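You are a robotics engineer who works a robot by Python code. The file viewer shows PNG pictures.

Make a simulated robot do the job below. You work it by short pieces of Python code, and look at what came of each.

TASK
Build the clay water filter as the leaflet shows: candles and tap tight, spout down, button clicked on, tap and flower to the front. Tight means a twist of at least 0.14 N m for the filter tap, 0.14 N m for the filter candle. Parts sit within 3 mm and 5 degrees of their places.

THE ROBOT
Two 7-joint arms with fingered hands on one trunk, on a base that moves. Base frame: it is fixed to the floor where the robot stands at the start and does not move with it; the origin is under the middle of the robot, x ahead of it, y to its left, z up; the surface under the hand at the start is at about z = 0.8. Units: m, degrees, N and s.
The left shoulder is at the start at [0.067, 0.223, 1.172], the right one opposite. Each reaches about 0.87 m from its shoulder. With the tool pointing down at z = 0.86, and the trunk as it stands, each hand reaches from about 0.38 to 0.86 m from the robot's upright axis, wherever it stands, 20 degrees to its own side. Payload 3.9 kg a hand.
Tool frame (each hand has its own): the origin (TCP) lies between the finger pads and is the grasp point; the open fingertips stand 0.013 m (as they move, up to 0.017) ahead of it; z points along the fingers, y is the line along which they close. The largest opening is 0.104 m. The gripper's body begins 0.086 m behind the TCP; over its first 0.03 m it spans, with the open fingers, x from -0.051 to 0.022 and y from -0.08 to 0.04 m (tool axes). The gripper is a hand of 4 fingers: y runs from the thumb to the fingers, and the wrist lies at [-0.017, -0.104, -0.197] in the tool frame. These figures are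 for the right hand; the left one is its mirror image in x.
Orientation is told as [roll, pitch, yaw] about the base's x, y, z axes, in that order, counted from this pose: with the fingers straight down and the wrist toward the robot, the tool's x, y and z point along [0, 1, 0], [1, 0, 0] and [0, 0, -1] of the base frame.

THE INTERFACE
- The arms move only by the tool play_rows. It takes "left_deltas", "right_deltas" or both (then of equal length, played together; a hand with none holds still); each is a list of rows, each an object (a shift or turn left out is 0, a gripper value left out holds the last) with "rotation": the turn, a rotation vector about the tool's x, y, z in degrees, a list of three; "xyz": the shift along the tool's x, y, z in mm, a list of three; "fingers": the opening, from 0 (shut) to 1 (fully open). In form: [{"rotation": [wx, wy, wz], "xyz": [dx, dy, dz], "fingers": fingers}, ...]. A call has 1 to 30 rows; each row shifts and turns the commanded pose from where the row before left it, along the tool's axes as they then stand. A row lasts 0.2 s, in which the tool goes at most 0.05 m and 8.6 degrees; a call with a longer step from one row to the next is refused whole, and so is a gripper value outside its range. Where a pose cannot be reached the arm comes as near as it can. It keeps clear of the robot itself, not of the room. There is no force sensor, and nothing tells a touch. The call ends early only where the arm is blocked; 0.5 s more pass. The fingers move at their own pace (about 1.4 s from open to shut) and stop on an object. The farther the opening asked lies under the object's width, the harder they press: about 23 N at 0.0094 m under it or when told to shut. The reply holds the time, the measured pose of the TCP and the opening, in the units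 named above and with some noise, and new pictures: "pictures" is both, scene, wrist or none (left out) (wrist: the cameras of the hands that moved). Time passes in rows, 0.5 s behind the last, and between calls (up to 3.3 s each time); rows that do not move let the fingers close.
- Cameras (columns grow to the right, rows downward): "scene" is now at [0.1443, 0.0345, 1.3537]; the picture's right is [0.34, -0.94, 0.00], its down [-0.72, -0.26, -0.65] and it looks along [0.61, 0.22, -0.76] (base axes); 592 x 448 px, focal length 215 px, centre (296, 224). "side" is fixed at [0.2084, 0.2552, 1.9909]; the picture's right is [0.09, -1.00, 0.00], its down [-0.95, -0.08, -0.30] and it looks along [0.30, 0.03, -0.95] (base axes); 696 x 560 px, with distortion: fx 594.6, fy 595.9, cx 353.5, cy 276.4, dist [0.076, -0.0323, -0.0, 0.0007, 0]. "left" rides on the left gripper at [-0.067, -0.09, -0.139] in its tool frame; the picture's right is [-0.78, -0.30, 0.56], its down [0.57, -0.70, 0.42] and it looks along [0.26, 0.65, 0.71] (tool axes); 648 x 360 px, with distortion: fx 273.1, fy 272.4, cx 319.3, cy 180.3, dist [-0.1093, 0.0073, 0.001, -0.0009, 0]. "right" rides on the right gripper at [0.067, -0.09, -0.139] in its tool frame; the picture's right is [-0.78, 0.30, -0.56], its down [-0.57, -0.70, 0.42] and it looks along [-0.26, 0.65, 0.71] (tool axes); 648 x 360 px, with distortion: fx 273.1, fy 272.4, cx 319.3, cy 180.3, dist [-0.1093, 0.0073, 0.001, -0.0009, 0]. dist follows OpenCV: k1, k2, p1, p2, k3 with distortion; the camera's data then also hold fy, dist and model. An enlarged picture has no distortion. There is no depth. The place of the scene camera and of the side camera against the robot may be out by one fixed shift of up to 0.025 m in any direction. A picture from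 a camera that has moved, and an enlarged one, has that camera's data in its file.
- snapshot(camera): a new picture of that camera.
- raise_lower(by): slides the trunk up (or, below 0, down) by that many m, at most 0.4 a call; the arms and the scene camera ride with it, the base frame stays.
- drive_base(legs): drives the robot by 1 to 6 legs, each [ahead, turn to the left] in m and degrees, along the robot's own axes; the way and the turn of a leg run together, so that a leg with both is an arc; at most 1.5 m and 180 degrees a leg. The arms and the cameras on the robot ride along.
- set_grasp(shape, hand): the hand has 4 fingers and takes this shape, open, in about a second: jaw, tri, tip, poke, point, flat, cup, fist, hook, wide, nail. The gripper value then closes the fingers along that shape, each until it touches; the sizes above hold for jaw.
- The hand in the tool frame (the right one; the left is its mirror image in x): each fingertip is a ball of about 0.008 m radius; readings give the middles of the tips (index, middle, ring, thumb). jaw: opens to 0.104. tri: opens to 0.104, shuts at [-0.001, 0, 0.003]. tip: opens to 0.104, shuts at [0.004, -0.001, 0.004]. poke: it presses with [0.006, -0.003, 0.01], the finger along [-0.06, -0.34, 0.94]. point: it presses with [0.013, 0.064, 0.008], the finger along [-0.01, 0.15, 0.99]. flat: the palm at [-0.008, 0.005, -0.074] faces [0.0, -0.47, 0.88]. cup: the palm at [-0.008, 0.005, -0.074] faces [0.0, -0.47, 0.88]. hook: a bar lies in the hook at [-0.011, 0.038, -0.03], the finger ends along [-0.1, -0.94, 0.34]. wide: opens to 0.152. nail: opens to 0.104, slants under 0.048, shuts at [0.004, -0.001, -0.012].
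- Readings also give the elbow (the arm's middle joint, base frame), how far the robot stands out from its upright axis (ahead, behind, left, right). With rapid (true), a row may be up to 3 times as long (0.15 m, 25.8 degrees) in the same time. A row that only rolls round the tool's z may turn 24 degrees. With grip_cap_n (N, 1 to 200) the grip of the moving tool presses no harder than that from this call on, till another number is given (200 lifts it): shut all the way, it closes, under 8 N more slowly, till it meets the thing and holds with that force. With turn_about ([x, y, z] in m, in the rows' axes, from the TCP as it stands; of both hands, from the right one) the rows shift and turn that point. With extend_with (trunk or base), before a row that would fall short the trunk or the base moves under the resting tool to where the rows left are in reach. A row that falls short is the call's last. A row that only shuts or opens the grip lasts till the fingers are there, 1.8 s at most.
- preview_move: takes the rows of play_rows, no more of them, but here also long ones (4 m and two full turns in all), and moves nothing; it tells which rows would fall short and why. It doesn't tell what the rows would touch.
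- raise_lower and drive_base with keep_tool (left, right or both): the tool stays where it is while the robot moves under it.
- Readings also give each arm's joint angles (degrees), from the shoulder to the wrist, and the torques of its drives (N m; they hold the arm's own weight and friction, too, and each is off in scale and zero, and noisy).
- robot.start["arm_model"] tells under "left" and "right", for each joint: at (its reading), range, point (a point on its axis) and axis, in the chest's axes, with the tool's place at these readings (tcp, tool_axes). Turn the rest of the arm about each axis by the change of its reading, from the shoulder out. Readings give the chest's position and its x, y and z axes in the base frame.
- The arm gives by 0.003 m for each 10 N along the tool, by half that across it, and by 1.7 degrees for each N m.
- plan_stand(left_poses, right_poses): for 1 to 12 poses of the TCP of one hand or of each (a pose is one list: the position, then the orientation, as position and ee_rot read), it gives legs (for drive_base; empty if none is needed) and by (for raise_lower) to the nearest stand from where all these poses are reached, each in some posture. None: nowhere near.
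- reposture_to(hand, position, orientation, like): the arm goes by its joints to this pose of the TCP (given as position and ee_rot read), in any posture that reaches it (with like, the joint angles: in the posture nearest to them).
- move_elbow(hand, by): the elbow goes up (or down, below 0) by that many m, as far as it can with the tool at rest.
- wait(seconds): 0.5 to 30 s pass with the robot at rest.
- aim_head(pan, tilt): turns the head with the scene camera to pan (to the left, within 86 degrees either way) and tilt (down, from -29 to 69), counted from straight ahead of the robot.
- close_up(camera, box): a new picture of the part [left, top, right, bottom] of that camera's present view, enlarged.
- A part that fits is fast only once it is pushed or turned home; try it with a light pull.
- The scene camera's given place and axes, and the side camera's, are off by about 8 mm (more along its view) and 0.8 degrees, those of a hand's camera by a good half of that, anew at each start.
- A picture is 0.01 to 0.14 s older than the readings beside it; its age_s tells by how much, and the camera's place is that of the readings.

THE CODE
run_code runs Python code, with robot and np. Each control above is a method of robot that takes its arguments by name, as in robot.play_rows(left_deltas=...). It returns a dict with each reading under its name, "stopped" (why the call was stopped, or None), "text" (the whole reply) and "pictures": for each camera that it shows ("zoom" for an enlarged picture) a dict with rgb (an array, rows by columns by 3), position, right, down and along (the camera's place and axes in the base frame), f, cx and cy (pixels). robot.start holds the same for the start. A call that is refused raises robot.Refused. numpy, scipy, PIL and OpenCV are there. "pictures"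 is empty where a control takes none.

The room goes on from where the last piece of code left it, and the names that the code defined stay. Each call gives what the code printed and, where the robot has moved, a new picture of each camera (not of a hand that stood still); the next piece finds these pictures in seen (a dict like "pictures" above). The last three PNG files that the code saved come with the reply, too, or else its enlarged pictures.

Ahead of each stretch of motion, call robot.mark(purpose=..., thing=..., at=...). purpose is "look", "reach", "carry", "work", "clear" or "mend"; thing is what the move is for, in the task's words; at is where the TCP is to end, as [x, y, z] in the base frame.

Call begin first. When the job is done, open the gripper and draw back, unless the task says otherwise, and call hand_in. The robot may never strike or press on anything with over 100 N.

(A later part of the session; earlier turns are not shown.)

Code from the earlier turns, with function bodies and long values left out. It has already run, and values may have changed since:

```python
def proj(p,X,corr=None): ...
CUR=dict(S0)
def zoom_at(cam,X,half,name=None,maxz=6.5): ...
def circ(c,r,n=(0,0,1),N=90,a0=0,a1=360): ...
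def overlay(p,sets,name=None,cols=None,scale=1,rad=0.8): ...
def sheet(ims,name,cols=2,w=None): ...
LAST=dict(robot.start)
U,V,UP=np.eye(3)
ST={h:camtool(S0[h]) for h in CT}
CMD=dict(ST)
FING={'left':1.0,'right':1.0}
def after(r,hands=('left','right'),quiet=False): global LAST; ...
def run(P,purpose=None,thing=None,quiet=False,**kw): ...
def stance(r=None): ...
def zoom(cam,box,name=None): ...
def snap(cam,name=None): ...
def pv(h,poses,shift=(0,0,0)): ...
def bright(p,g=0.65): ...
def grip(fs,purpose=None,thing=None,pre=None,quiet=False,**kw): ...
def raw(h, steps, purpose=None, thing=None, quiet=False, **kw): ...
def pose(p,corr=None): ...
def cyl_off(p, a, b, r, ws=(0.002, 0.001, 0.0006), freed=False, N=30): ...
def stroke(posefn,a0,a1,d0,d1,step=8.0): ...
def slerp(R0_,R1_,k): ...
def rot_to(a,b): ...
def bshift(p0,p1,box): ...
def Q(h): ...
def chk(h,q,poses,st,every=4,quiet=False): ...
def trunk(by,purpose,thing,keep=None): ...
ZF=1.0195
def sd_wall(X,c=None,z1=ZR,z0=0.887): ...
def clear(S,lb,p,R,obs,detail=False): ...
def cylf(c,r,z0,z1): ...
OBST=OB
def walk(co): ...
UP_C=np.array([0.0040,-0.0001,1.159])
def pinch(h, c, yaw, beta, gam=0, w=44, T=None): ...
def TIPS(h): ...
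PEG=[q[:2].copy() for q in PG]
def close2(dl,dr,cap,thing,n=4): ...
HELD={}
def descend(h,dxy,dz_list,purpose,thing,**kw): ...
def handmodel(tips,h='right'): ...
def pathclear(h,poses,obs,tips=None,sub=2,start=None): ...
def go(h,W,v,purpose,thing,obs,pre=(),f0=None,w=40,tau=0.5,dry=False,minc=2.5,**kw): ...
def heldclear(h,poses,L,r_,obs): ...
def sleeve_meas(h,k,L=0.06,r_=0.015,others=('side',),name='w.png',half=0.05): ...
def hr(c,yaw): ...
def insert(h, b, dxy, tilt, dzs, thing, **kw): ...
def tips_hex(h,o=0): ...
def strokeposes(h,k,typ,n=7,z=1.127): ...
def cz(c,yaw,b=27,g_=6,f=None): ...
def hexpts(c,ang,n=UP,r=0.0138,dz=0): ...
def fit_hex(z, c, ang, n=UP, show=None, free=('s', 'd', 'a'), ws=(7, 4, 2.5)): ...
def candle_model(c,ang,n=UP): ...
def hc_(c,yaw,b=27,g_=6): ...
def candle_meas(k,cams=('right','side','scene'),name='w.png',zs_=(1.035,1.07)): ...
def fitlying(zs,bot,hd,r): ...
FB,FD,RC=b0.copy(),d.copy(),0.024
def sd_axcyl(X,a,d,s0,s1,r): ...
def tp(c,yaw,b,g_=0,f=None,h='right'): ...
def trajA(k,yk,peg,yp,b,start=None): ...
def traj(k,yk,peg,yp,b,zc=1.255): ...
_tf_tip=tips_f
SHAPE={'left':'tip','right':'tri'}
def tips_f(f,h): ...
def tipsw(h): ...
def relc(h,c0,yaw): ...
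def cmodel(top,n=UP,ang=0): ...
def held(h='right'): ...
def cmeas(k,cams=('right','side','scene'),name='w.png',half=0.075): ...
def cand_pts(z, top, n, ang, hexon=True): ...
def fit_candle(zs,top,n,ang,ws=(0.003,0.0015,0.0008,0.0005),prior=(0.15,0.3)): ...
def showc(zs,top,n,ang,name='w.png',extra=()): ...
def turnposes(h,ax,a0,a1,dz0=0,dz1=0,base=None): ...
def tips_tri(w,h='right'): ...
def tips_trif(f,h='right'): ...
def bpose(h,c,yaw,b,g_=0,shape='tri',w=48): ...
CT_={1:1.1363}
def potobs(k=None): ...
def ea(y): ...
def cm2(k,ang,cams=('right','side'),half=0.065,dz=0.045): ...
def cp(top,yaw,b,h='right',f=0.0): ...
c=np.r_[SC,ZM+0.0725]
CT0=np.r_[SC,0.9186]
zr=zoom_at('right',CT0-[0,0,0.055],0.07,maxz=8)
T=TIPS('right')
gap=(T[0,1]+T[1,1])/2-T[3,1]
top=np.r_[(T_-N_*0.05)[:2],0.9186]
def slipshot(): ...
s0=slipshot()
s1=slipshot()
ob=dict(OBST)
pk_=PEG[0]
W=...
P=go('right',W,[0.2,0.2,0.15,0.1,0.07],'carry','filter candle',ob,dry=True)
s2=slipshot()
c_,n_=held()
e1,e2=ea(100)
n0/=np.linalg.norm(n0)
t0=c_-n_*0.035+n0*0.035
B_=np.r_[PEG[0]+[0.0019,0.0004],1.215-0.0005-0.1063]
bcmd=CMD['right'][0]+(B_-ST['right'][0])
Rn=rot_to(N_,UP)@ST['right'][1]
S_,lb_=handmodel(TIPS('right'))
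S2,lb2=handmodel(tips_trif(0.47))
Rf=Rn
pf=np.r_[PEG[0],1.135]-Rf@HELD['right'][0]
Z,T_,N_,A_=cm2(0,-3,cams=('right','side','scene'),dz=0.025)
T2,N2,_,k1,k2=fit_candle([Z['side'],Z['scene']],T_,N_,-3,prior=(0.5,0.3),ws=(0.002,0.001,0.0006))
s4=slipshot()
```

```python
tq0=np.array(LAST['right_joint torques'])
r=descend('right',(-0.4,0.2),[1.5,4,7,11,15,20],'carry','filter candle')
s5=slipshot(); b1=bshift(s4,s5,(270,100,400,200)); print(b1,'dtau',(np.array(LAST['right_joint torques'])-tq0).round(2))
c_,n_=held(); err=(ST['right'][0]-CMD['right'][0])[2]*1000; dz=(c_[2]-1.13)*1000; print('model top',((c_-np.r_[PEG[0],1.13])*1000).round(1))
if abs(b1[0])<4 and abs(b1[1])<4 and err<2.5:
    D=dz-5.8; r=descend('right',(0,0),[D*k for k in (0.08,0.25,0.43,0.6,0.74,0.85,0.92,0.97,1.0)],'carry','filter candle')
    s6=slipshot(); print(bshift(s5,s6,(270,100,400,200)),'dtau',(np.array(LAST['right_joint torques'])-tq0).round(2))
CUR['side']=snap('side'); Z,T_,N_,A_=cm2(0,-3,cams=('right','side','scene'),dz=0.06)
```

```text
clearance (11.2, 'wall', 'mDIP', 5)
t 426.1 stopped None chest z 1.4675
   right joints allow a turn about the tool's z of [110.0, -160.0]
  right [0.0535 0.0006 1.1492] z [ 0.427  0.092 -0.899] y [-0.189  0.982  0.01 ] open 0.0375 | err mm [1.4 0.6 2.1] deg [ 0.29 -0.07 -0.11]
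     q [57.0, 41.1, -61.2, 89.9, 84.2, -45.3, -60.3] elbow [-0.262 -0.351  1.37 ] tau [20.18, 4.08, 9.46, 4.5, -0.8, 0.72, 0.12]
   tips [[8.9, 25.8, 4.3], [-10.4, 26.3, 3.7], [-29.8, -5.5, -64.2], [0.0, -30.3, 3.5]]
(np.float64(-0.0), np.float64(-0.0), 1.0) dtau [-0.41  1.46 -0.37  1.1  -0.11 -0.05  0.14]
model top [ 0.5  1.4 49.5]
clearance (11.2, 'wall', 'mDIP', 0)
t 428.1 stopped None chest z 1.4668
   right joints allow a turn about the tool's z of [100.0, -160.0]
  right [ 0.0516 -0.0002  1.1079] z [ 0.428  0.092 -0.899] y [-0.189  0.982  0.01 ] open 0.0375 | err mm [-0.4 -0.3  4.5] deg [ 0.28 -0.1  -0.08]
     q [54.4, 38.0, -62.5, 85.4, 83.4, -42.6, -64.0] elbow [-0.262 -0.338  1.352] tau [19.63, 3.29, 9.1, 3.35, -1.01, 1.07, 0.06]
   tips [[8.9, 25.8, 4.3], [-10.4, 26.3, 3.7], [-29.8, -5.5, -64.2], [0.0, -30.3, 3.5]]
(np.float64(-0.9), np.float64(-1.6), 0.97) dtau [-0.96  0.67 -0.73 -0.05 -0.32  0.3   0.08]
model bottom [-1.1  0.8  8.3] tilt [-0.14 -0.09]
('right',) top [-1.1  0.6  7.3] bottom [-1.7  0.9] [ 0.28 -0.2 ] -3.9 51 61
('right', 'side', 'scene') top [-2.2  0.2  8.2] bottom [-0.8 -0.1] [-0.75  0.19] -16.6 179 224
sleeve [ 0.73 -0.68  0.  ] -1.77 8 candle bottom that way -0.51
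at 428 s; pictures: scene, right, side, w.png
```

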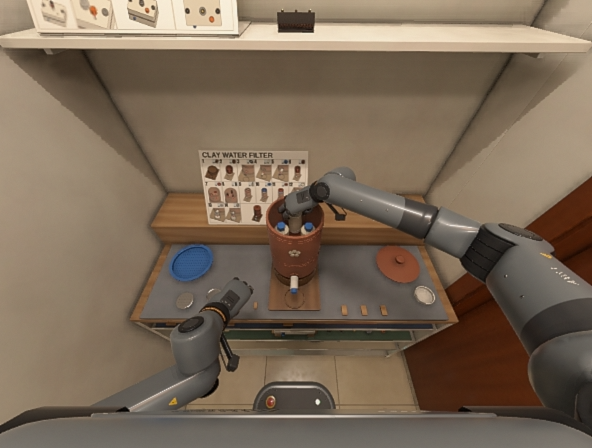

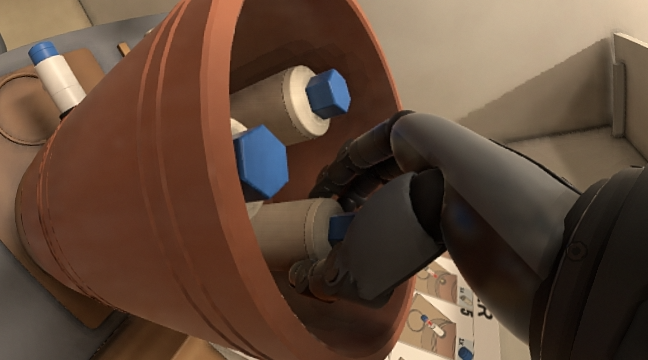

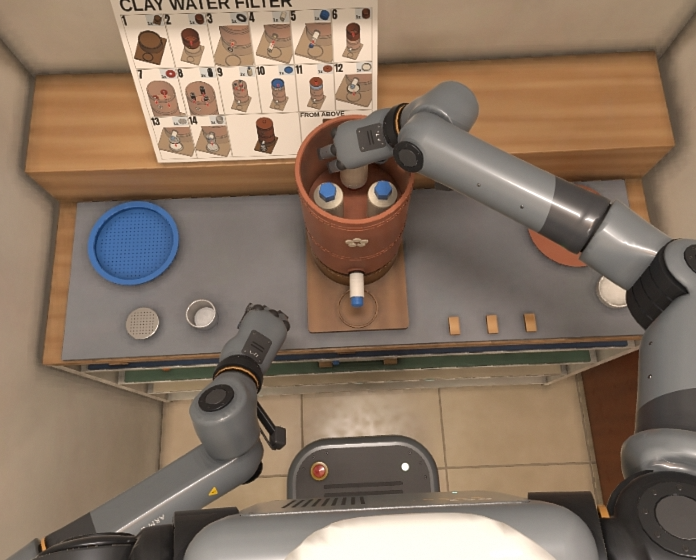

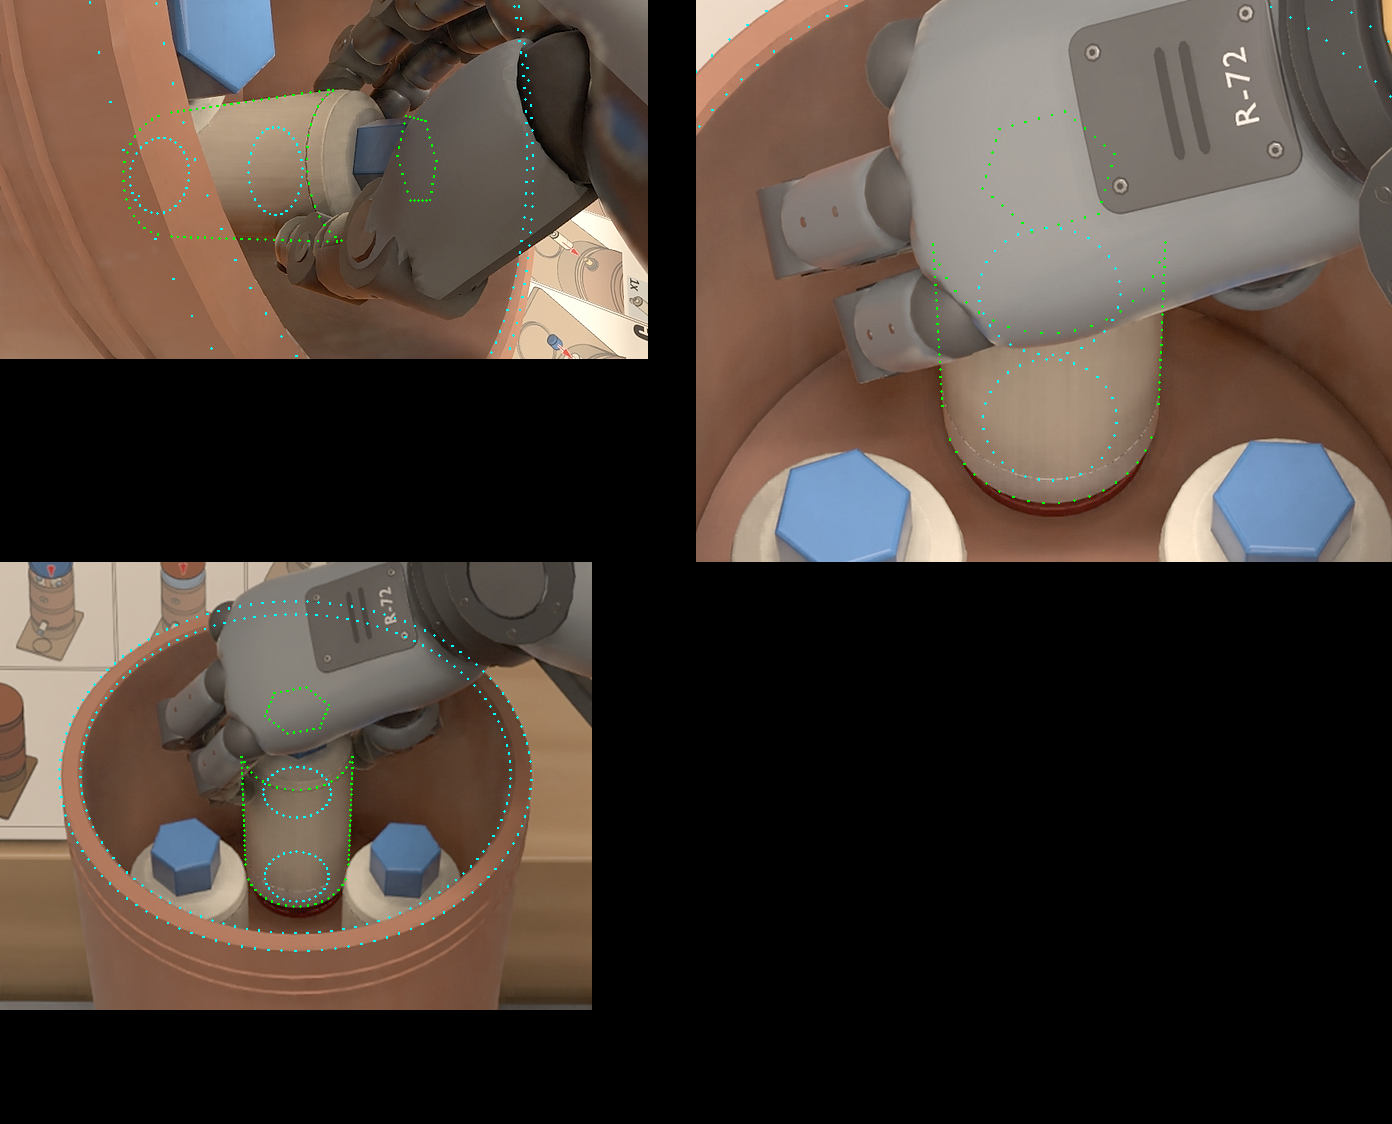

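```python
CT_[0]=1.137
def tipT(gap,h='right'):
    a=gap/2; T=np.array([[7.5+0.08*(a-16),a-2.0,4.2],[-11,-2.5,-57],[-30,-5,-64],[0.3,-a-2.0,2.9]])
    if h=='left': T[:,0]*=-1
    return T
def tipO(f,h='right'):
    T=_tf_tip(f,h); return T
def hobs(k,top):
    o={'wall':sd_wall}
    for j in range(3):
        t_=top if j==k else CT_[j]
        o['body%d'%j]=cylf(PEG[j],0.022,ZF,t_-0.0185) if j!=k else cylf(PEG[j],0.018,ZF,t_-0.0185)
        if j!=k: o['hex%d'%j]=cylf(PEG[j],0.0142,ZF,t_)
    return o
def hpose(h,c,yaw,b,g_): return pinch(h,c,yaw,b,g_,T=tipT(35,h))
for top in (1.1365,1.130):
  for b,g_ in ((27,6),(32,6),(22,6),(27,9),(-14,9),(-14,6),(-20,6),(-8,6)):
    ys=np.arange(30,181,5) if b>0 else np.arange(170,320,5); z=top-0.0065
    Sc,lc=handmodel(tipT(36)); So,lo=handmodel(tipO(0.28)); o=hobs(0,top); o.pop('body0')
    cc=np.array([clear(Sc,lc,*hpose('right',np.r_[PEG[0],z],y,b,g_),o)*1000 for y in ys]); co=np.array([clear(So,lo,*hpose('right',np.r_[PEG[0],z],y,b,g_),o)*1000 for y in ys])
    f=lambda c,m:(int(ys[c>=m].min()),int(ys[c>=m].max())) if (c>=m).any() else None
    print(top,b,g_,'closed>=3',f(cc,3),'open>=2',f(co,2),'open>=3.5',f(co,3.5),'max %.0f'%co.max())
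```

```text
1.1365 27 6 closed>=3 (60, 155) open>=2 (65, 145) open>=3.5 (70, 140) max 17
1.1365 32 6 closed>=3 (55, 155) open>=2 (65, 145) open>=3.5 (65, 140) max 18
1.1365 22 6 closed>=3 (65, 155) open>=2 (70, 145) open>=3.5 (70, 135) max 16
1.1365 27 9 closed>=3 (65, 160) open>=2 (70, 150) open>=3.5 (75, 145) max 16
1.1365 -14 9 closed>=3 (195, 285) open>=2 (205, 280) open>=3.5 (215, 280) max 15
1.1365 -14 6 closed>=3 (205, 290) open>=2 (215, 285) open>=3.5 (225, 285) max 16
1.1365 -20 6 closed>=3 (200, 295) open>=2 (210, 290) open>=3.5 (220, 285) max 18
1.1365 -8 6 closed>=3 (205, 285) open>=2 (225, 280) open>=3.5 (230, 280) max 14
1.13 27 6 closed>=3 (60, 150) open>=2 (70, 145) open>=3.5 (70, 140) max 14
1.13 32 6 closed>=3 (60, 145) open>=2 (65, 140) open>=3.5 (70, 140) max 17
1.13 22 6 closed>=3 (65, 150) open>=2 (75, 145) open>=3.5 (80, 135) max 11
1.13 27 9 closed>=3 (65, 155) open>=2 (75, 150) open>=3.5 (80, 145) max 14
1.13 -14 9 closed>=3 (200, 285) open>=2 (210, 280) open>=3.5 (215, 280) max 15
1.13 -14 6 closed>=3 (210, 290) open>=2 (220, 285) open>=3.5 (225, 280) max 16
1.13 -20 6 closed>=3 (205, 295) open>=2 (215, 290) open>=3.5 (220, 285) max 16
1.13 -8 6 closed>=3 (215, 285) open>=2 (225, 280) open>=3.5 (230, 280) max 13
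at 428 s; pictures: none, as the robot has not moved
```

```python
r=grip({'right':0.48},'clear','filter candle',pre={'right':[0,0,0.003]})
assert TIPS('right')[3,1]<-32.5 and TIPS('right')[0,1]>30
ob=dict(OBST); ob.update(potobs(0)); ob['own']=cylf(PEG[0],0.0142,ZF,1.137)
p0,R0_=CMD['right']; BB,GB=30,7
pe,Re=hpose('right',np.r_[PEG[0],1.19],140,BB,GB)
W=[(p0+[0,0,0.042],R0_,0.48),(p0+[0,0,0.065],slerp(R0_,Re,0.15),0.48),(pe,Re,0.48)]
S_,lb_=handmodel(tips_trif(1.0)); print('open at end',clear(S_,lb_,pe,Re,ob,True))
P=go('right',W,[0.08,0.1,0.1],'reach','filter candle',ob,w=40)
r=robot.set_grasp(shape='tip',hand='right'); FING['right']=1.0; SHAPE['right']='tip'; after(r,['right']); print(TIPS('right').round(1).tolist())
CUR['side']=snap('side'); CTOP=np.r_[PEG[0],1.1365]
Z={cm:zoom_at(cm,CTOP-[0,0,0.02],0.05,maxz=8) for cm in ('right','side','scene')}
sheet([overlay(bright(z,0.7),[cmodel(CTOP,ang=-8)[:120]]) for z in Z.values()],'w.png')
```

```text
t 429.6 stopped None chest z 1.4666
   right joints allow a turn about the tool's z of [100.0, -160.0]
  right [0.0534 0.0015 1.1067] z [ 0.429  0.093 -0.898] y [-0.19   0.982  0.011] open 0.0498 | err mm [1.3 1.4 0.3] deg [ 0.36 -0.18 -0.06]
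     q [54.4, 38.1, -62.4, 85.6, 83.4, -42.7, -63.9] elbow [-0.262 -0.338  1.352] tau [18.85, 3.17, 8.77, 3.62, -0.62, 0.43, 0.13]
   tips right [[9.5, 33.2, 4.1], [-11.1, 33.4, 3.8], [-29.8, -7.5, -55.1], [-0.4, -34.2, 3.1]]
open at end (np.float64(25.7), 'wall', 'ttip')
10 every row is in reach (8.5, 'wall', 'mDIP', 0)
right worst err 0.0000 margin 45.95
t 432.0 stopped None chest z 1.4666
   right joints allow a turn about the tool's z of [60.0, -110.0]
  right [0.0564 0.0001 1.1955] z [ 0.371  0.337 -0.865] y [-0.649  0.761  0.018] open 0.0499 | err mm [ 2.  -1.6  0.4] deg [ 0.08  0.34 -0.35]
     q [62.5, 35.8, -51.7, 74.4, 107.7, -68.5, -102.3] elbow [-0.236 -0.319  1.389] tau [21.6, 4.58, 7.77, 3.47, -0.19, 0.12, 0.05]
[[9.5, 33.2, 4.1], [-11.1, 33.4, 3.8], [-29.7, -7.0, -54.0], [-0.4, -34.2, 3.1]]
t 432.9 stopped None chest z 1.4666
  right [0.0564 0.0004 1.1956] z [ 0.372  0.336 -0.865] y [-0.648  0.762  0.017] open 0.0970 | err mm [ 2.  -1.3  0.5] deg [ 0.04  0.35 -0.45]
     q [62.5, 35.8, -51.8, 74.5, 107.7, -68.4, -102.2] elbow [-0.236 -0.319  1.389] tau [21.12, 4.16, 8.15, 3.28, -0.12, 0.18, 0.05]
[[11.7, 58.5, 3.3], [-11.0, -2.9, -42.9], [-29.7, -7.0, -54.0], [-0.1, -60.6, 1.0]]
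at 433 s; pictures: scene, right, side, w.png
```

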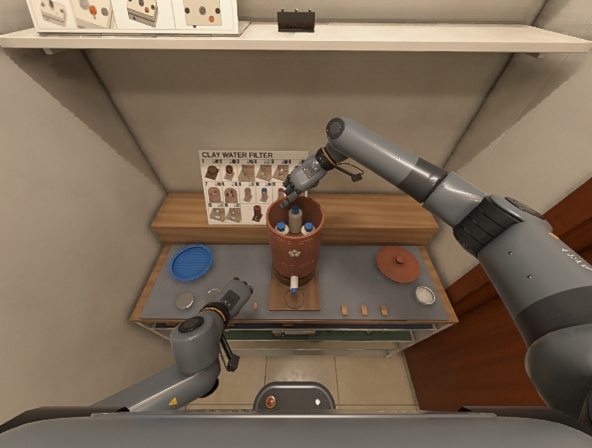

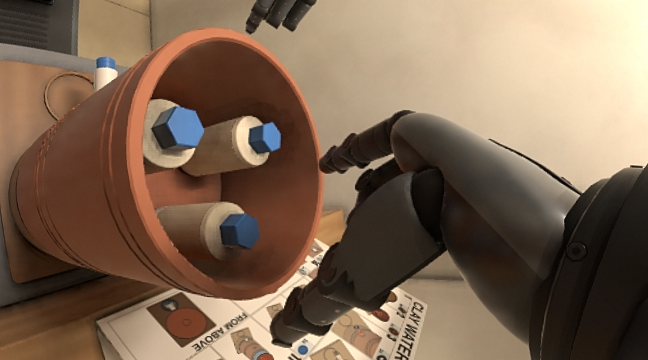

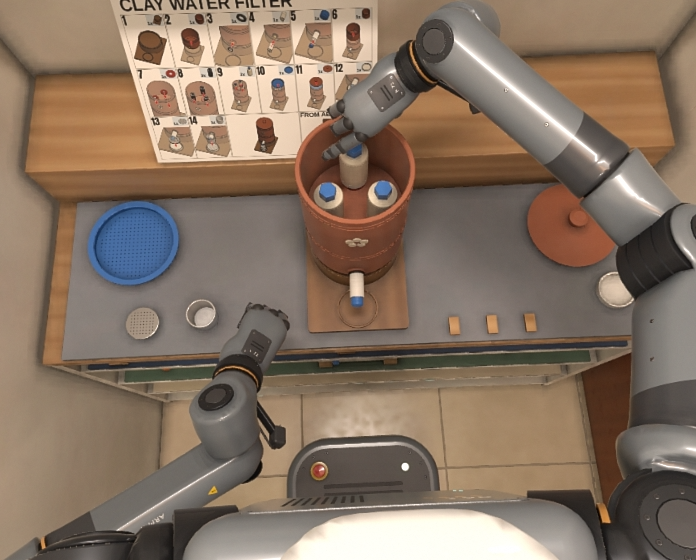

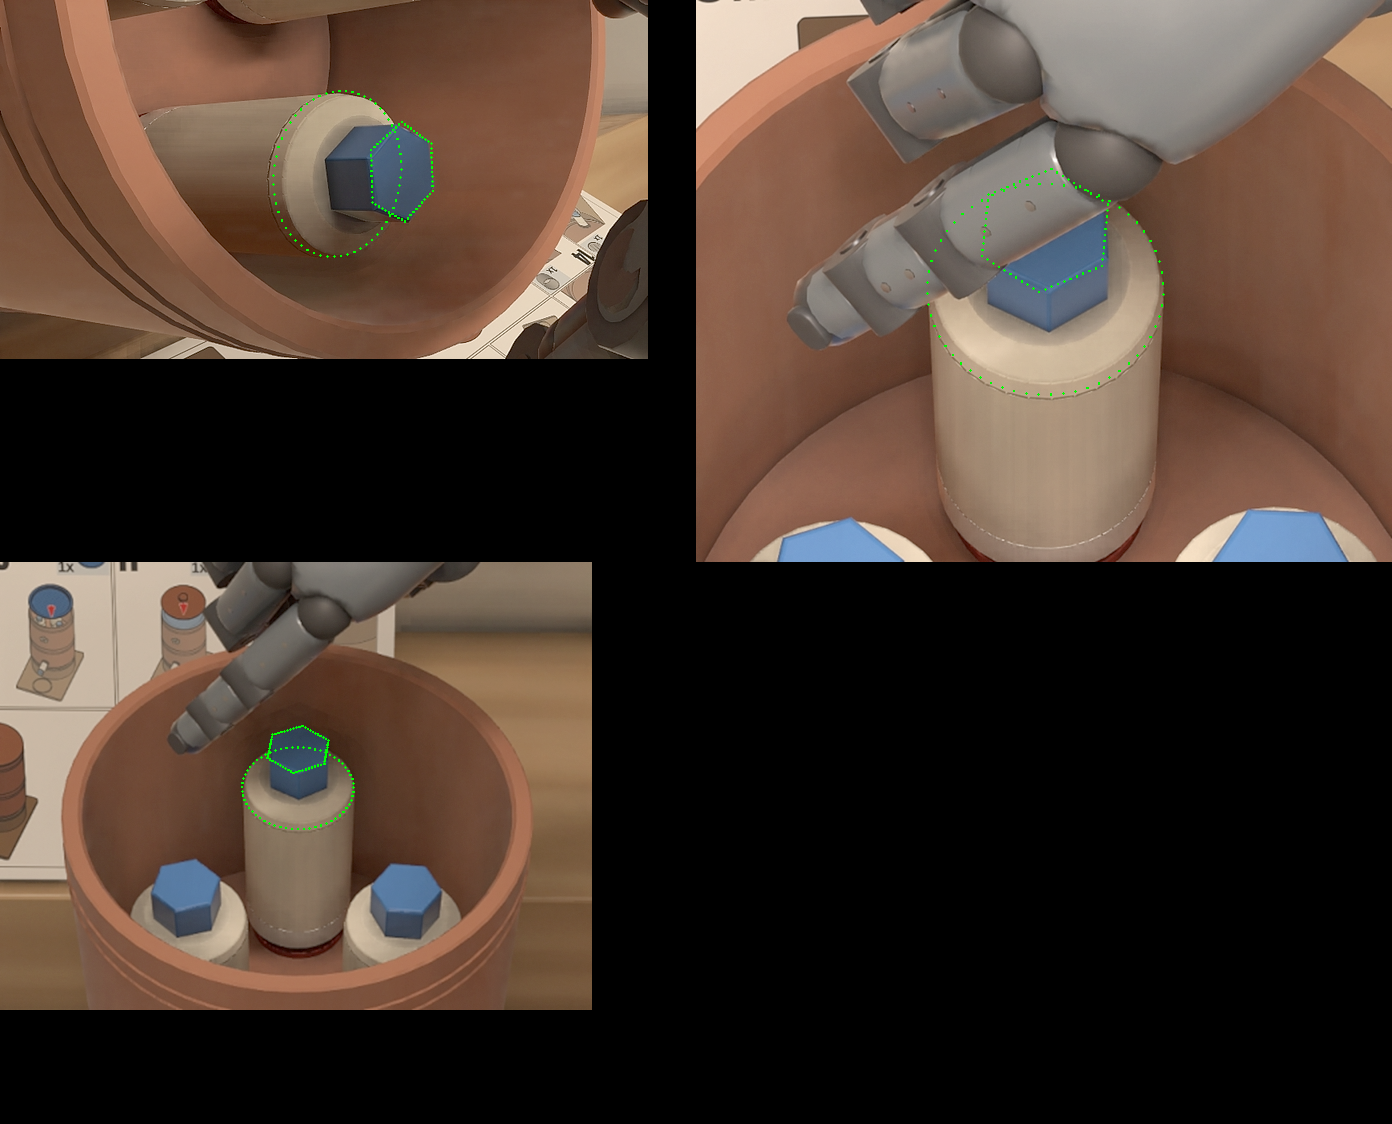

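```python
def refbox(X,half):
    uv=proj(CUR['side'],X)[0]; R,t=pose(CUR['side']); k=CUR['side']['f']/((X-t)@R[:,2])*half; w=max(116,2*k); h_=w*560/696
    return [int(uv[0]-w/2),int(uv[1]-h_/2),int(uv[0]-w/2)+int(w),int(uv[1]-h_/2)+int(h_)]
BOXF=refbox(np.array([-0.088,0,1.05]),0.05); BOXP=refbox(np.array([0.004,0,1.12]),0.105)
REFF=zoom('side',BOXF); REFP=zoom('side',BOXP)
T_,N_,A_,k1,k2=fit_candle([Z['right']],CTOP,UP,-2,prior=(0.7,3),ws=(0.002,0.001,0.0006)); print('right',((T_-CTOP)*1000).round(1),np.degrees(N_[:2]).round(2),round(A_,1),k1,k2)
T_,N_,A_,k1,k2=fit_candle([Z['side'],Z['scene']],CTOP,UP,-2,prior=(0.3,3),ws=(0.002,0.001,0.0006)); print('side+scene',((T_-CTOP)*1000).round(1),np.degrees(N_[:2]).round(2),round(A_,1),k1,k2)
BB,GB=30,6
def hq(h,k,z,yaw,b,g_,f=None,d=(0,0)): return (*hpose(h,np.r_[PEG[k]+np.array(d),z],yaw,b,g_),f)
ob=dict(OBST); ob.update(hobs(0,1.1365)); ob.pop('body0')
W=[hq('right',0,1.178,141,BB,GB,0.29,(-0.001,0)),hq('right',0,1.148,144,BB,GB,0.28,(-0.001,0)),hq('right',0,1.130,144,BB,GB,0.28,(-0.001,0))]
P=go('right',W,[0.05,0.06,0.04],'reach','filter candle',ob,minc=1.5,dry=True)
print([ (round(q[2],2),round(q[0][2],3),pathclear('right',[q],{'wall':sd_wall},start=q)[0]) for q in P['right']])
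```

```text
right [-0.  -2.   1.5] [-0.18 -0.31] -0.2 81 95
side+scene [-0.3 -0.2  0.2] [-0.14 -0.07] 0.2 196 208
13 every row is in reach (4.1, 'wall', 'tIP', 11)
   r 0 [  63.   35.  -52.   74.  107.  -68. -103.] e 0.0000 elbow [-0.24 -0.32  1.39]
   r 8 [  60.   30.  -50.   66.  106.  -72. -110.] e 0.0000 elbow [-0.24 -0.3   1.37]
   r 12 [  59.   28.  -49.   63.  105.  -72. -114.] e 0.0000 elbow [-0.24 -0.29  1.36]
right worst err 0.0000 margin 42.94
not run
[(0.97, np.float64(1.195), 26.7), (0.89, np.float64(1.193), 24.4), (0.77, np.float64(1.191), 21.6), (0.64, np.float64(1.189), 19.1), (0.5, np.float64(1.187), 17.3), (0.38, np.float64(1.184), 16.2), (0.31, np.float64(1.177), 12.9), (0.28, np.float64(1.168), 8.2), (0.28, np.float64(1.157), 7.2), (0.28, np.float64(1.148), 6.3), (0.28, np.float64(1.141), 4.2), (0.28, np.float64(1.137), 4.1), (0.28, np.float64(1.135), 4.1)]
at 433 s; pictures: scene, side, 1365_zoom.png, 1366_zoom.png
```

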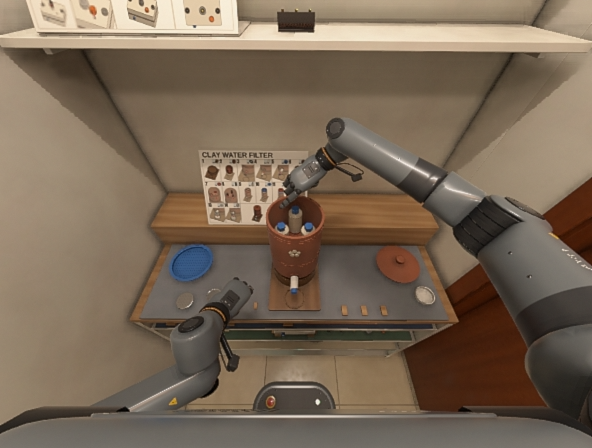

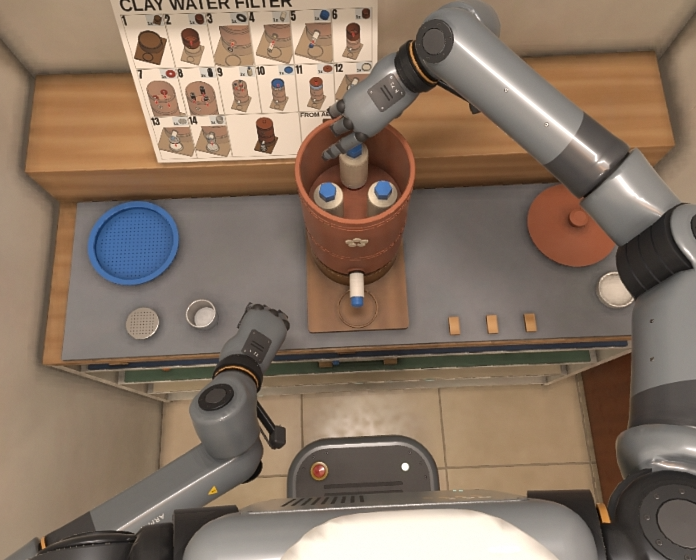

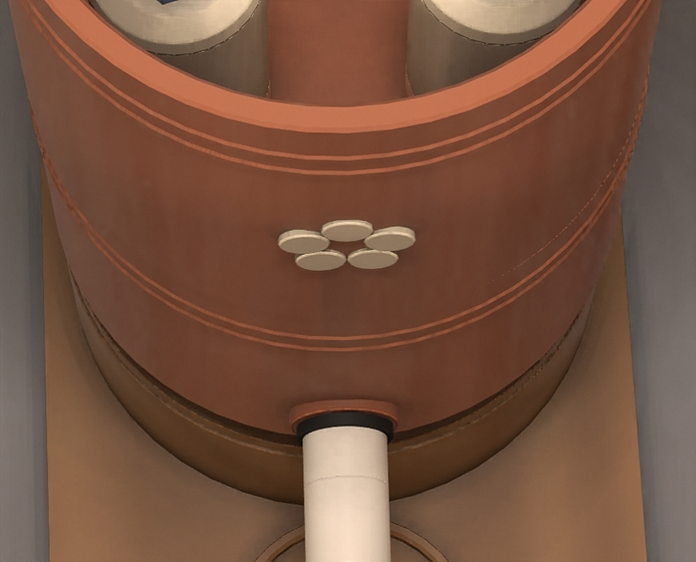

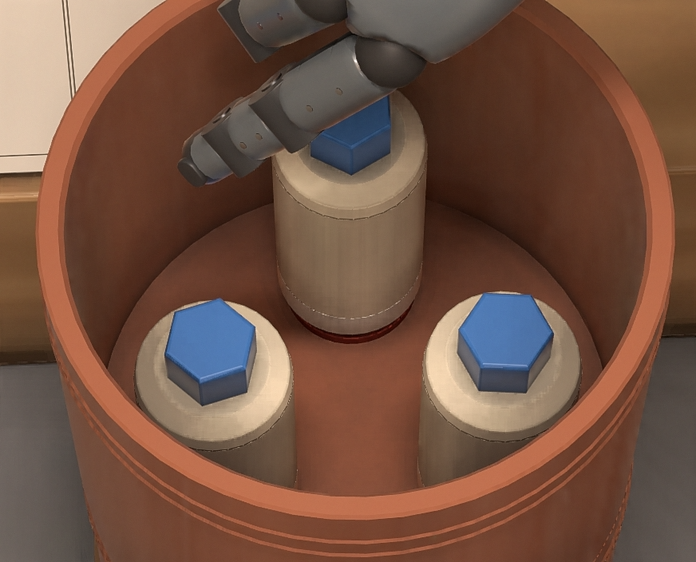

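```python
d0=(-0.0015,0.0005)
W=[hq('right',0,1.178,141,BB,GB,0.29,d0),hq('right',0,1.148,145,BB,GB,0.28,d0),hq('right',0,1.130,145,BB,GB,0.28,d0)]
P=go('right',W,[0.05,0.06,0.04],'reach','filter candle',ob,minc=1.5)
CUR['side']=snap('side')
def hexview(h,k,top,ang,name='w.png',cams=None):
    CT=np.r_[PEG[k],top]; Z={cm:zoom_at(cm,CT-[0,0,0.012],0.04,maxz=8) for cm in (cams or (h,'side','scene'))}
    sheet([overlay(bright(z,0.6),[cmodel(CT,ang=ang)[:120],tipsw(h)[[0,3]]],rad=1.1) for z in Z.values()],name); return Z
Z=hexview('right',0,1.1365,0); relc('right',CTOP,145)
T_,N_,A_,k1,k2=fit_candle([Z['right']],CTOP,UP,0,prior=(0.7,3),ws=(0.002,0.001,0.0006)); print('right',((T_-CTOP)*1000).round(1),np.degrees(N_[:2]).round(2),round(A_,1),k1,k2)
```

```text
13 every row is in reach (4.4, 'wall', 'tIP', 11)
right worst err 0.0000 margin 42.04
t 436.1 stopped None chest z 1.4666
   right joints allow a turn about the tool's z of [60.0, -100.0]
  right [0.0539 0.0007 1.1364] z [ 0.332  0.377 -0.865] y [-0.712  0.701  0.032] open 0.0303 | err mm [ 1.2 -1.3  1.3] deg [ 0.04  0.08 -0.38]
     q [60.3, 28.9, -51.6, 62.8, 107.7, -71.7, -114.6] elbow [-0.239 -0.293  1.366] tau [21.82, 3.84, 7.62, 2.91, 0.08, -0.2, 0.13]
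[[9.0, 21.8, 3.4], [-11.0, -3.6, -45.1], [-29.7, -7.0, -54.0], [0.2, -24.2, 3.5]]
    i along 24.1 across 1.3 up -6.9  radial 24.1
    m along -1.4 across 12.7 up 44.3  radial 12.8
    r along -7.2 across 1.8 up 61.2  radial 7.5
    t along -22.7 across 1.4 up -4.0  radial 22.7
right [-1.1 -3.6  3. ] [-0.39 -1.69] -0.2 40 65
at 436 s; pictures: scene, right, side, w.png
```

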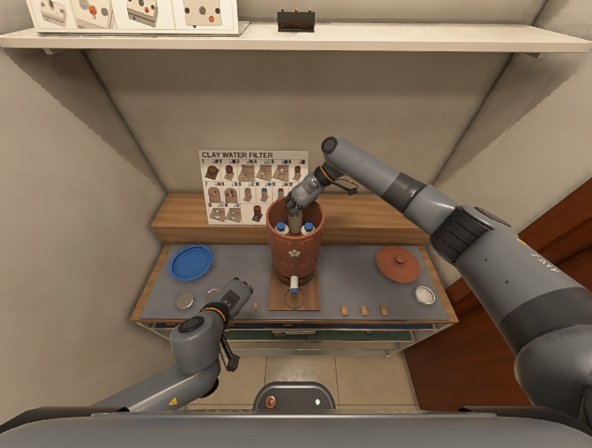

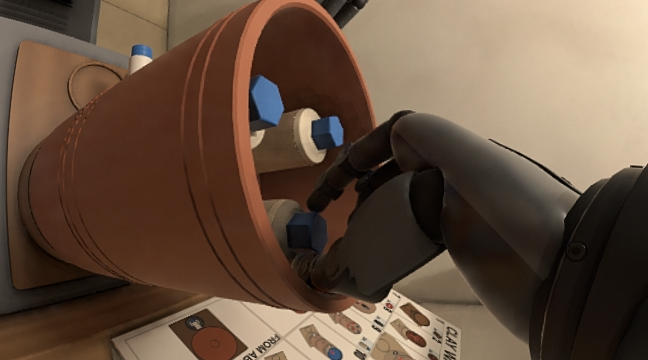

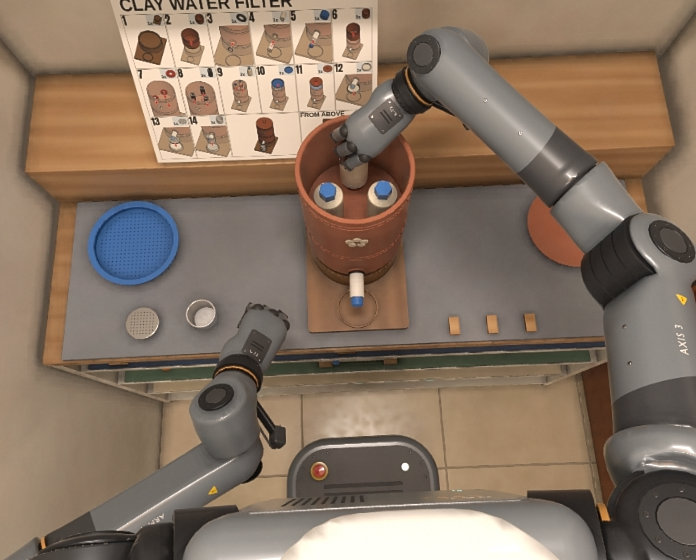

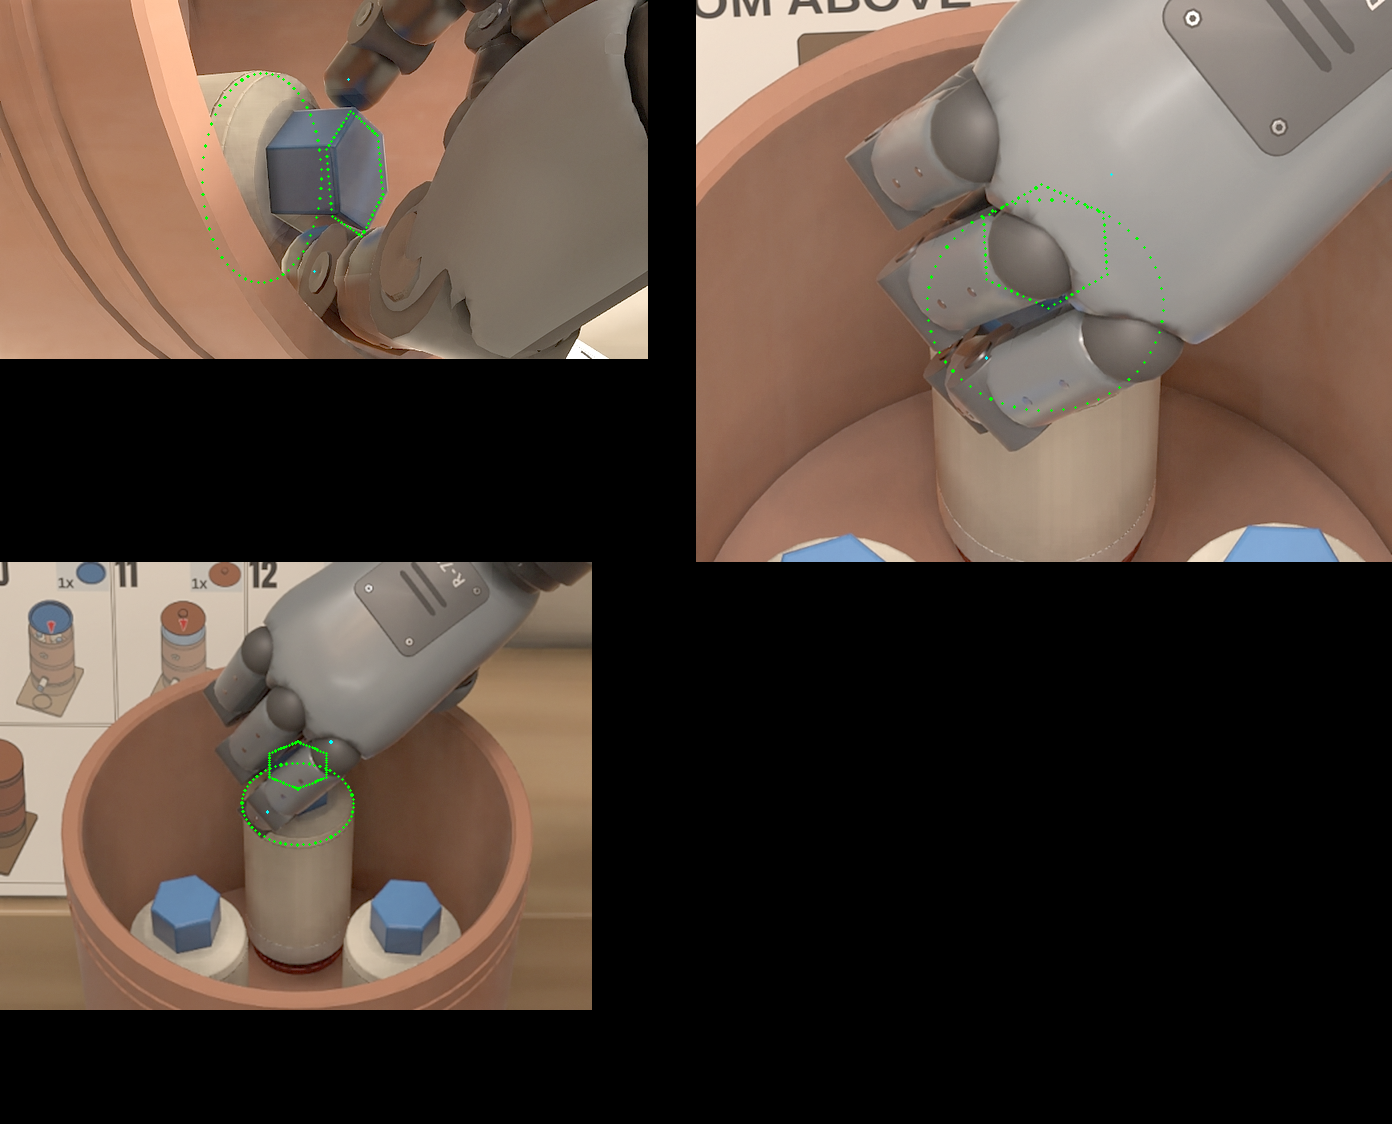

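```python
e1,e2=ea(145); S0=zoom('side',BOXP)
def handshot(h): return zoom(h,[235,185,379,265] if h=='right' else [648-379,185,648-235,265])
h0=handshot('right'); tq0=np.array(LAST['right_joint torques'])
r=close2(None,-1.1*e2,12,'filter candle',n=1)
relc('right',CTOP,145); h1=handshot('right'); S1=zoom('side',BOXP); print('dtau',(np.array(LAST['right_joint torques'])-tq0).round(2))
print('candle bottom',bshift(S0,S1,(270,270,430,350)),'rim',bshift(S0,S1,(30,250,140,450)))
sheet([bright(h0,0.6),bright(h1,0.6),S0,S1],'w.png')
```

```text
t 437.9 stopped None chest z 1.4657
   right joints allow a turn about the tool's z of [60.0, -100.0]
  right [0.0547 0.0032 1.1354] z [ 0.331  0.378 -0.864] y [-0.713  0.701  0.034] open 0.0225 | err mm [1.3 0.2 0.3] deg [ 0.14  0.15 -0.33]
     q [60.5, 28.6, -51.6, 62.4, 107.7, -71.7, -114.7] elbow [-0.24  -0.29   1.366] tau [20.45, 2.69, 7.19, 4.16, 0.39, -0.19, 0.12]
[[7.0, 16.0, 3.6], [-10.6, -3.2, -48.8], [-29.9, -7.0, -58.2], [-0.8, -20.8, 3.5]] [[0.0401, 0.0115, 1.1293], [0.0711, -0.0096, 1.1321]]
    i along 18.8 across -2.0 up -7.2  radial 18.9
    m along -0.1 across 12.4 up 46.3  radial 12.4
    r along -6.4 across 1.3 up 64.0  radial 6.5
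    t along -18.7 across -2.5 up -4.4  radial 18.9
dtau [-1.37 -1.15 -0.43  1.25  0.31  0.01 -0.01]
candle bottom (np.float64(-0.1), np.float64(-0.0), 0.99) rim (np.float64(-0.0), np.float64(0.1), 1.0)
at 438 s; pictures: scene, right, side, w.png
```

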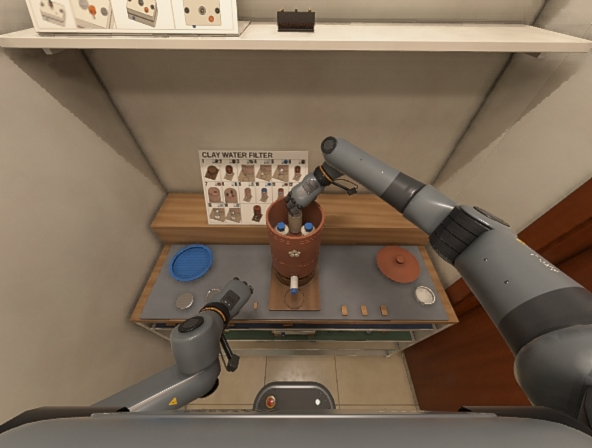

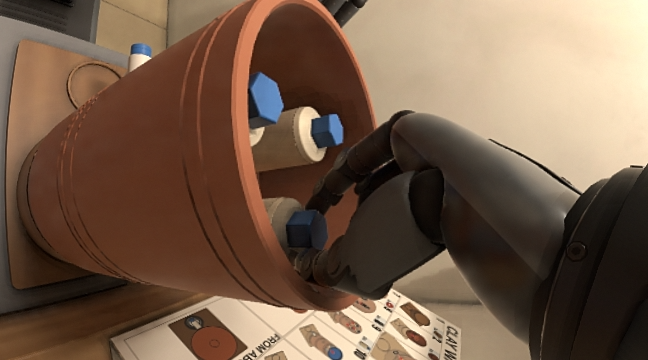

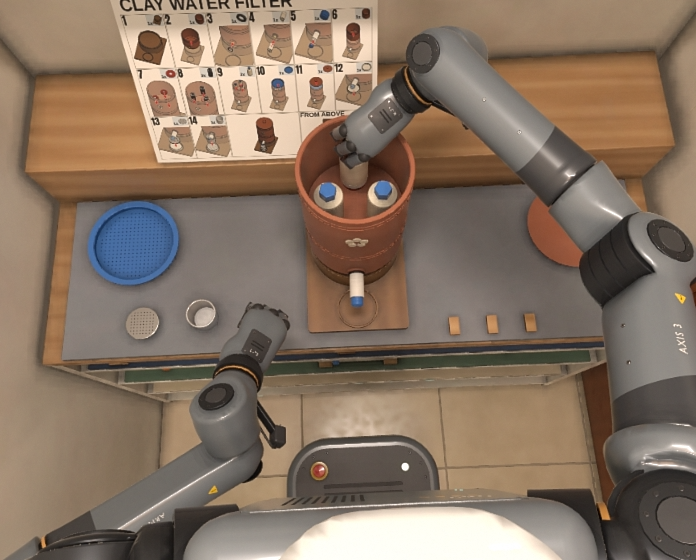

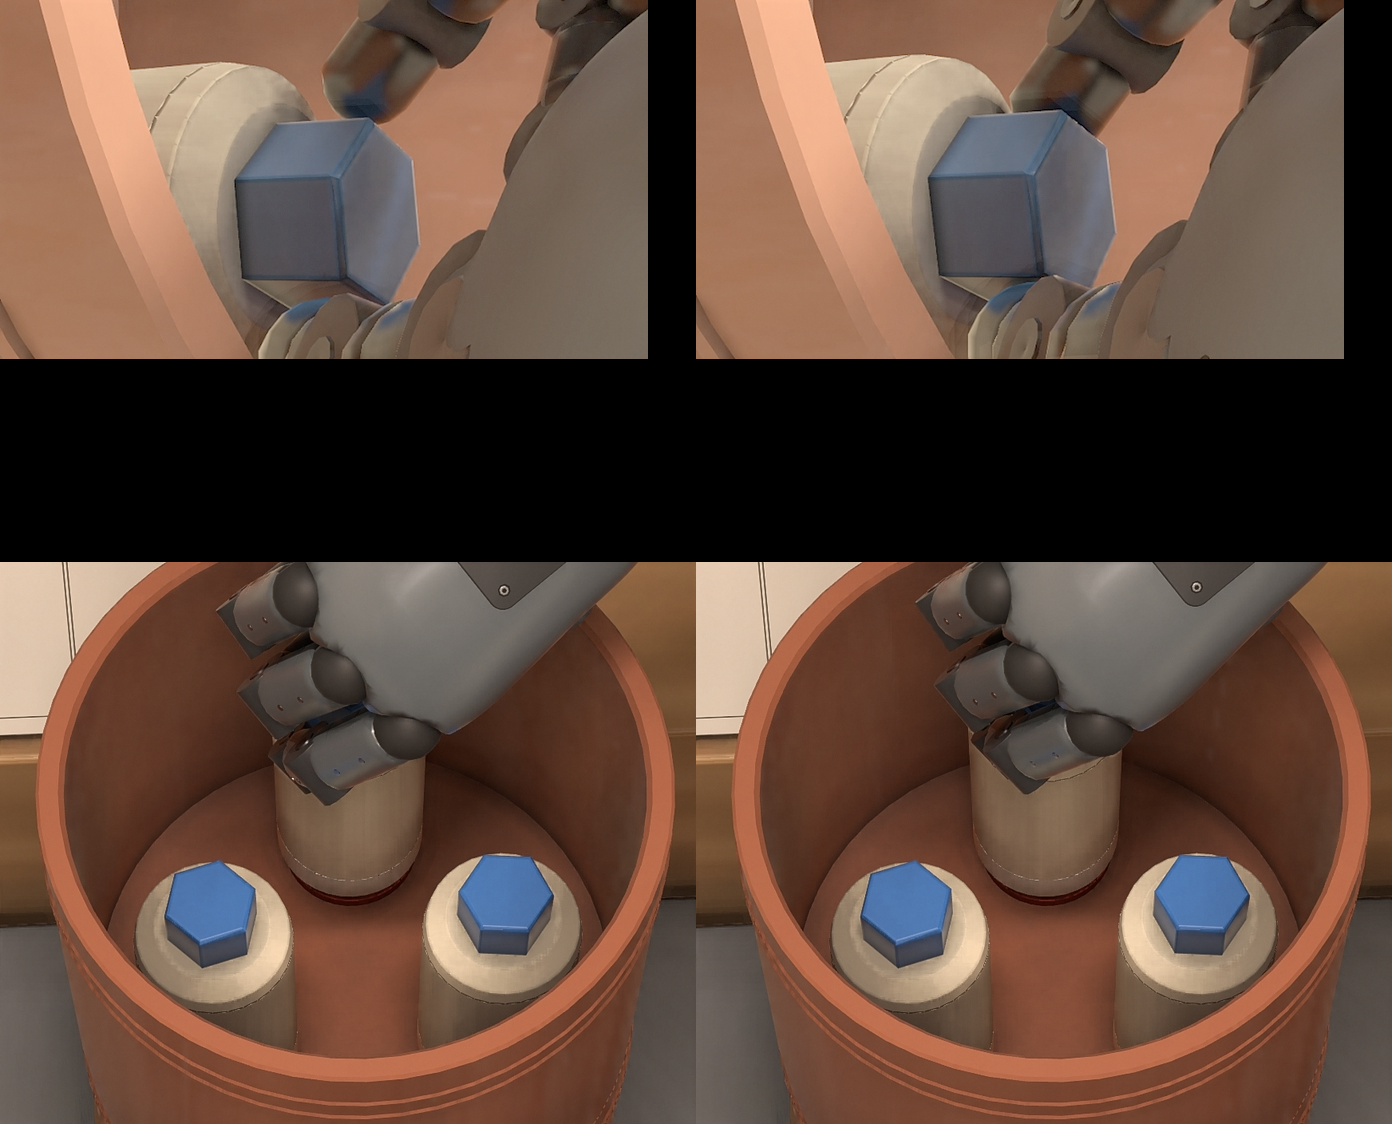

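```python
class Scr:
    def __init__(s,h,k,b,g_,y0,y1,c): s.h,s.k,s.b,s.g,s.y0,s.y1,s.c=h,k,b,g_,y0,y1,np.array(c,float); s.tot=0; s.y=y0; s.pitch=0.0015; s.lean=np.zeros(2)
    def pose(s,y,dz=0):
        return hpose(s.h,s.c+np.r_[s.lean*(s.y0-y)/(s.y0-s.y1),dz],y,s.b,s.g)
    def turnrows(s,y1,dz0=0,dz1=0,step=8.0):
        return stroke(lambda d,a:s.pose(a,d),s.y,y1,dz0,dz1,step)
SC0=Scr('right',0,BB,GB,145,66,np.r_[PEG[0]+np.array(d0)-0.0011*e2[:2],1.130]); print(np.abs(SC0.pose(145)[0]-CMD['right'][0]).max())
L=SC0.turnrows(66,-0.0012,-0.0015); o_=hobs(0,1.1365); o_.pop('body0'); print(len(L),pathclear('right',L,o_,tips=TIPS('right')),pathclear('right',[(*L[-1][:2],0.28)],o_,start=L[-1]),pv('right',L))
chk('right',Q('right'),L,stance())
r=raw('right',L,'work','filter candle'); SC0.y=66; SC0.tot=79
h2=handshot('right'); S2=zoom('side',BOXP); print('hex',bshift(h1,h2,(235,120,400,270)))
print('candle bottom',bshift(S0,S2,(270,290,430,350)),'rim',bshift(S0,S2,(30,250,140,450)))
sheet([bright(h1,0.6),bright(h2,0.6),S1,S2],'w.png')
```

```text
2.220446049250313e-16
12 (6.6, 'wall', 'tIP', 0) (3.4, 'wall', 'iPIP', 0) every row is in reach
   r 0 [  60.   29.  -52.   64.  106.  -69. -112.] e 0.0000 elbow [-0.24 -0.3   1.36]
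   r 4 [ 54.  39. -59.  88.  84. -43. -68.] e 0.0000 elbow [-0.27 -0.35  1.35]
   r 8 [ 46.  35. -61.  95.  34. -45. -11.] e 0.0000 elbow [-0.29 -0.34  1.31]
   r 11 [ 43.  29. -59.  93.  17. -55.   7.] e 0.0000 elbow [-0.3  -0.31  1.29]
right worst err 0.0000 margin 45.78
t 440.7 stopped None chest z 1.4669
   right joints allow a turn about the tool's z of [100.0, -120.0]
  right [ 0.0573 -0.0003  1.1344] z [ 0.427 -0.252 -0.869] y [0.555 0.831 0.031] open 0.0210 | err mm [ 1.4 -1.4  0.8] deg [ 0.31  0.36 -0.53]
     q [43.0, 29.4, -58.7, 94.2, 17.1, -55.6, 7.7] elbow [-0.294 -0.313  1.293] tau [17.92, -0.92, 6.8, 7.42, -0.97, 1.01, 0.26]
   tips [[7.5, 14.5, 3.5], [-11.5, -1.6, -57.8], [-29.4, -4.8, -64.6], [-0.8, -20.8, 3.5]]
hex (np.float64(-0.0), np.float64(9.4), 0.58)
candle bottom (np.float64(-1.6), np.float64(-0.3), 0.57) rim (np.float64(-0.1), np.float64(0.7), 0.99)
at 441 s; pictures: scene, right, side, w.png
```

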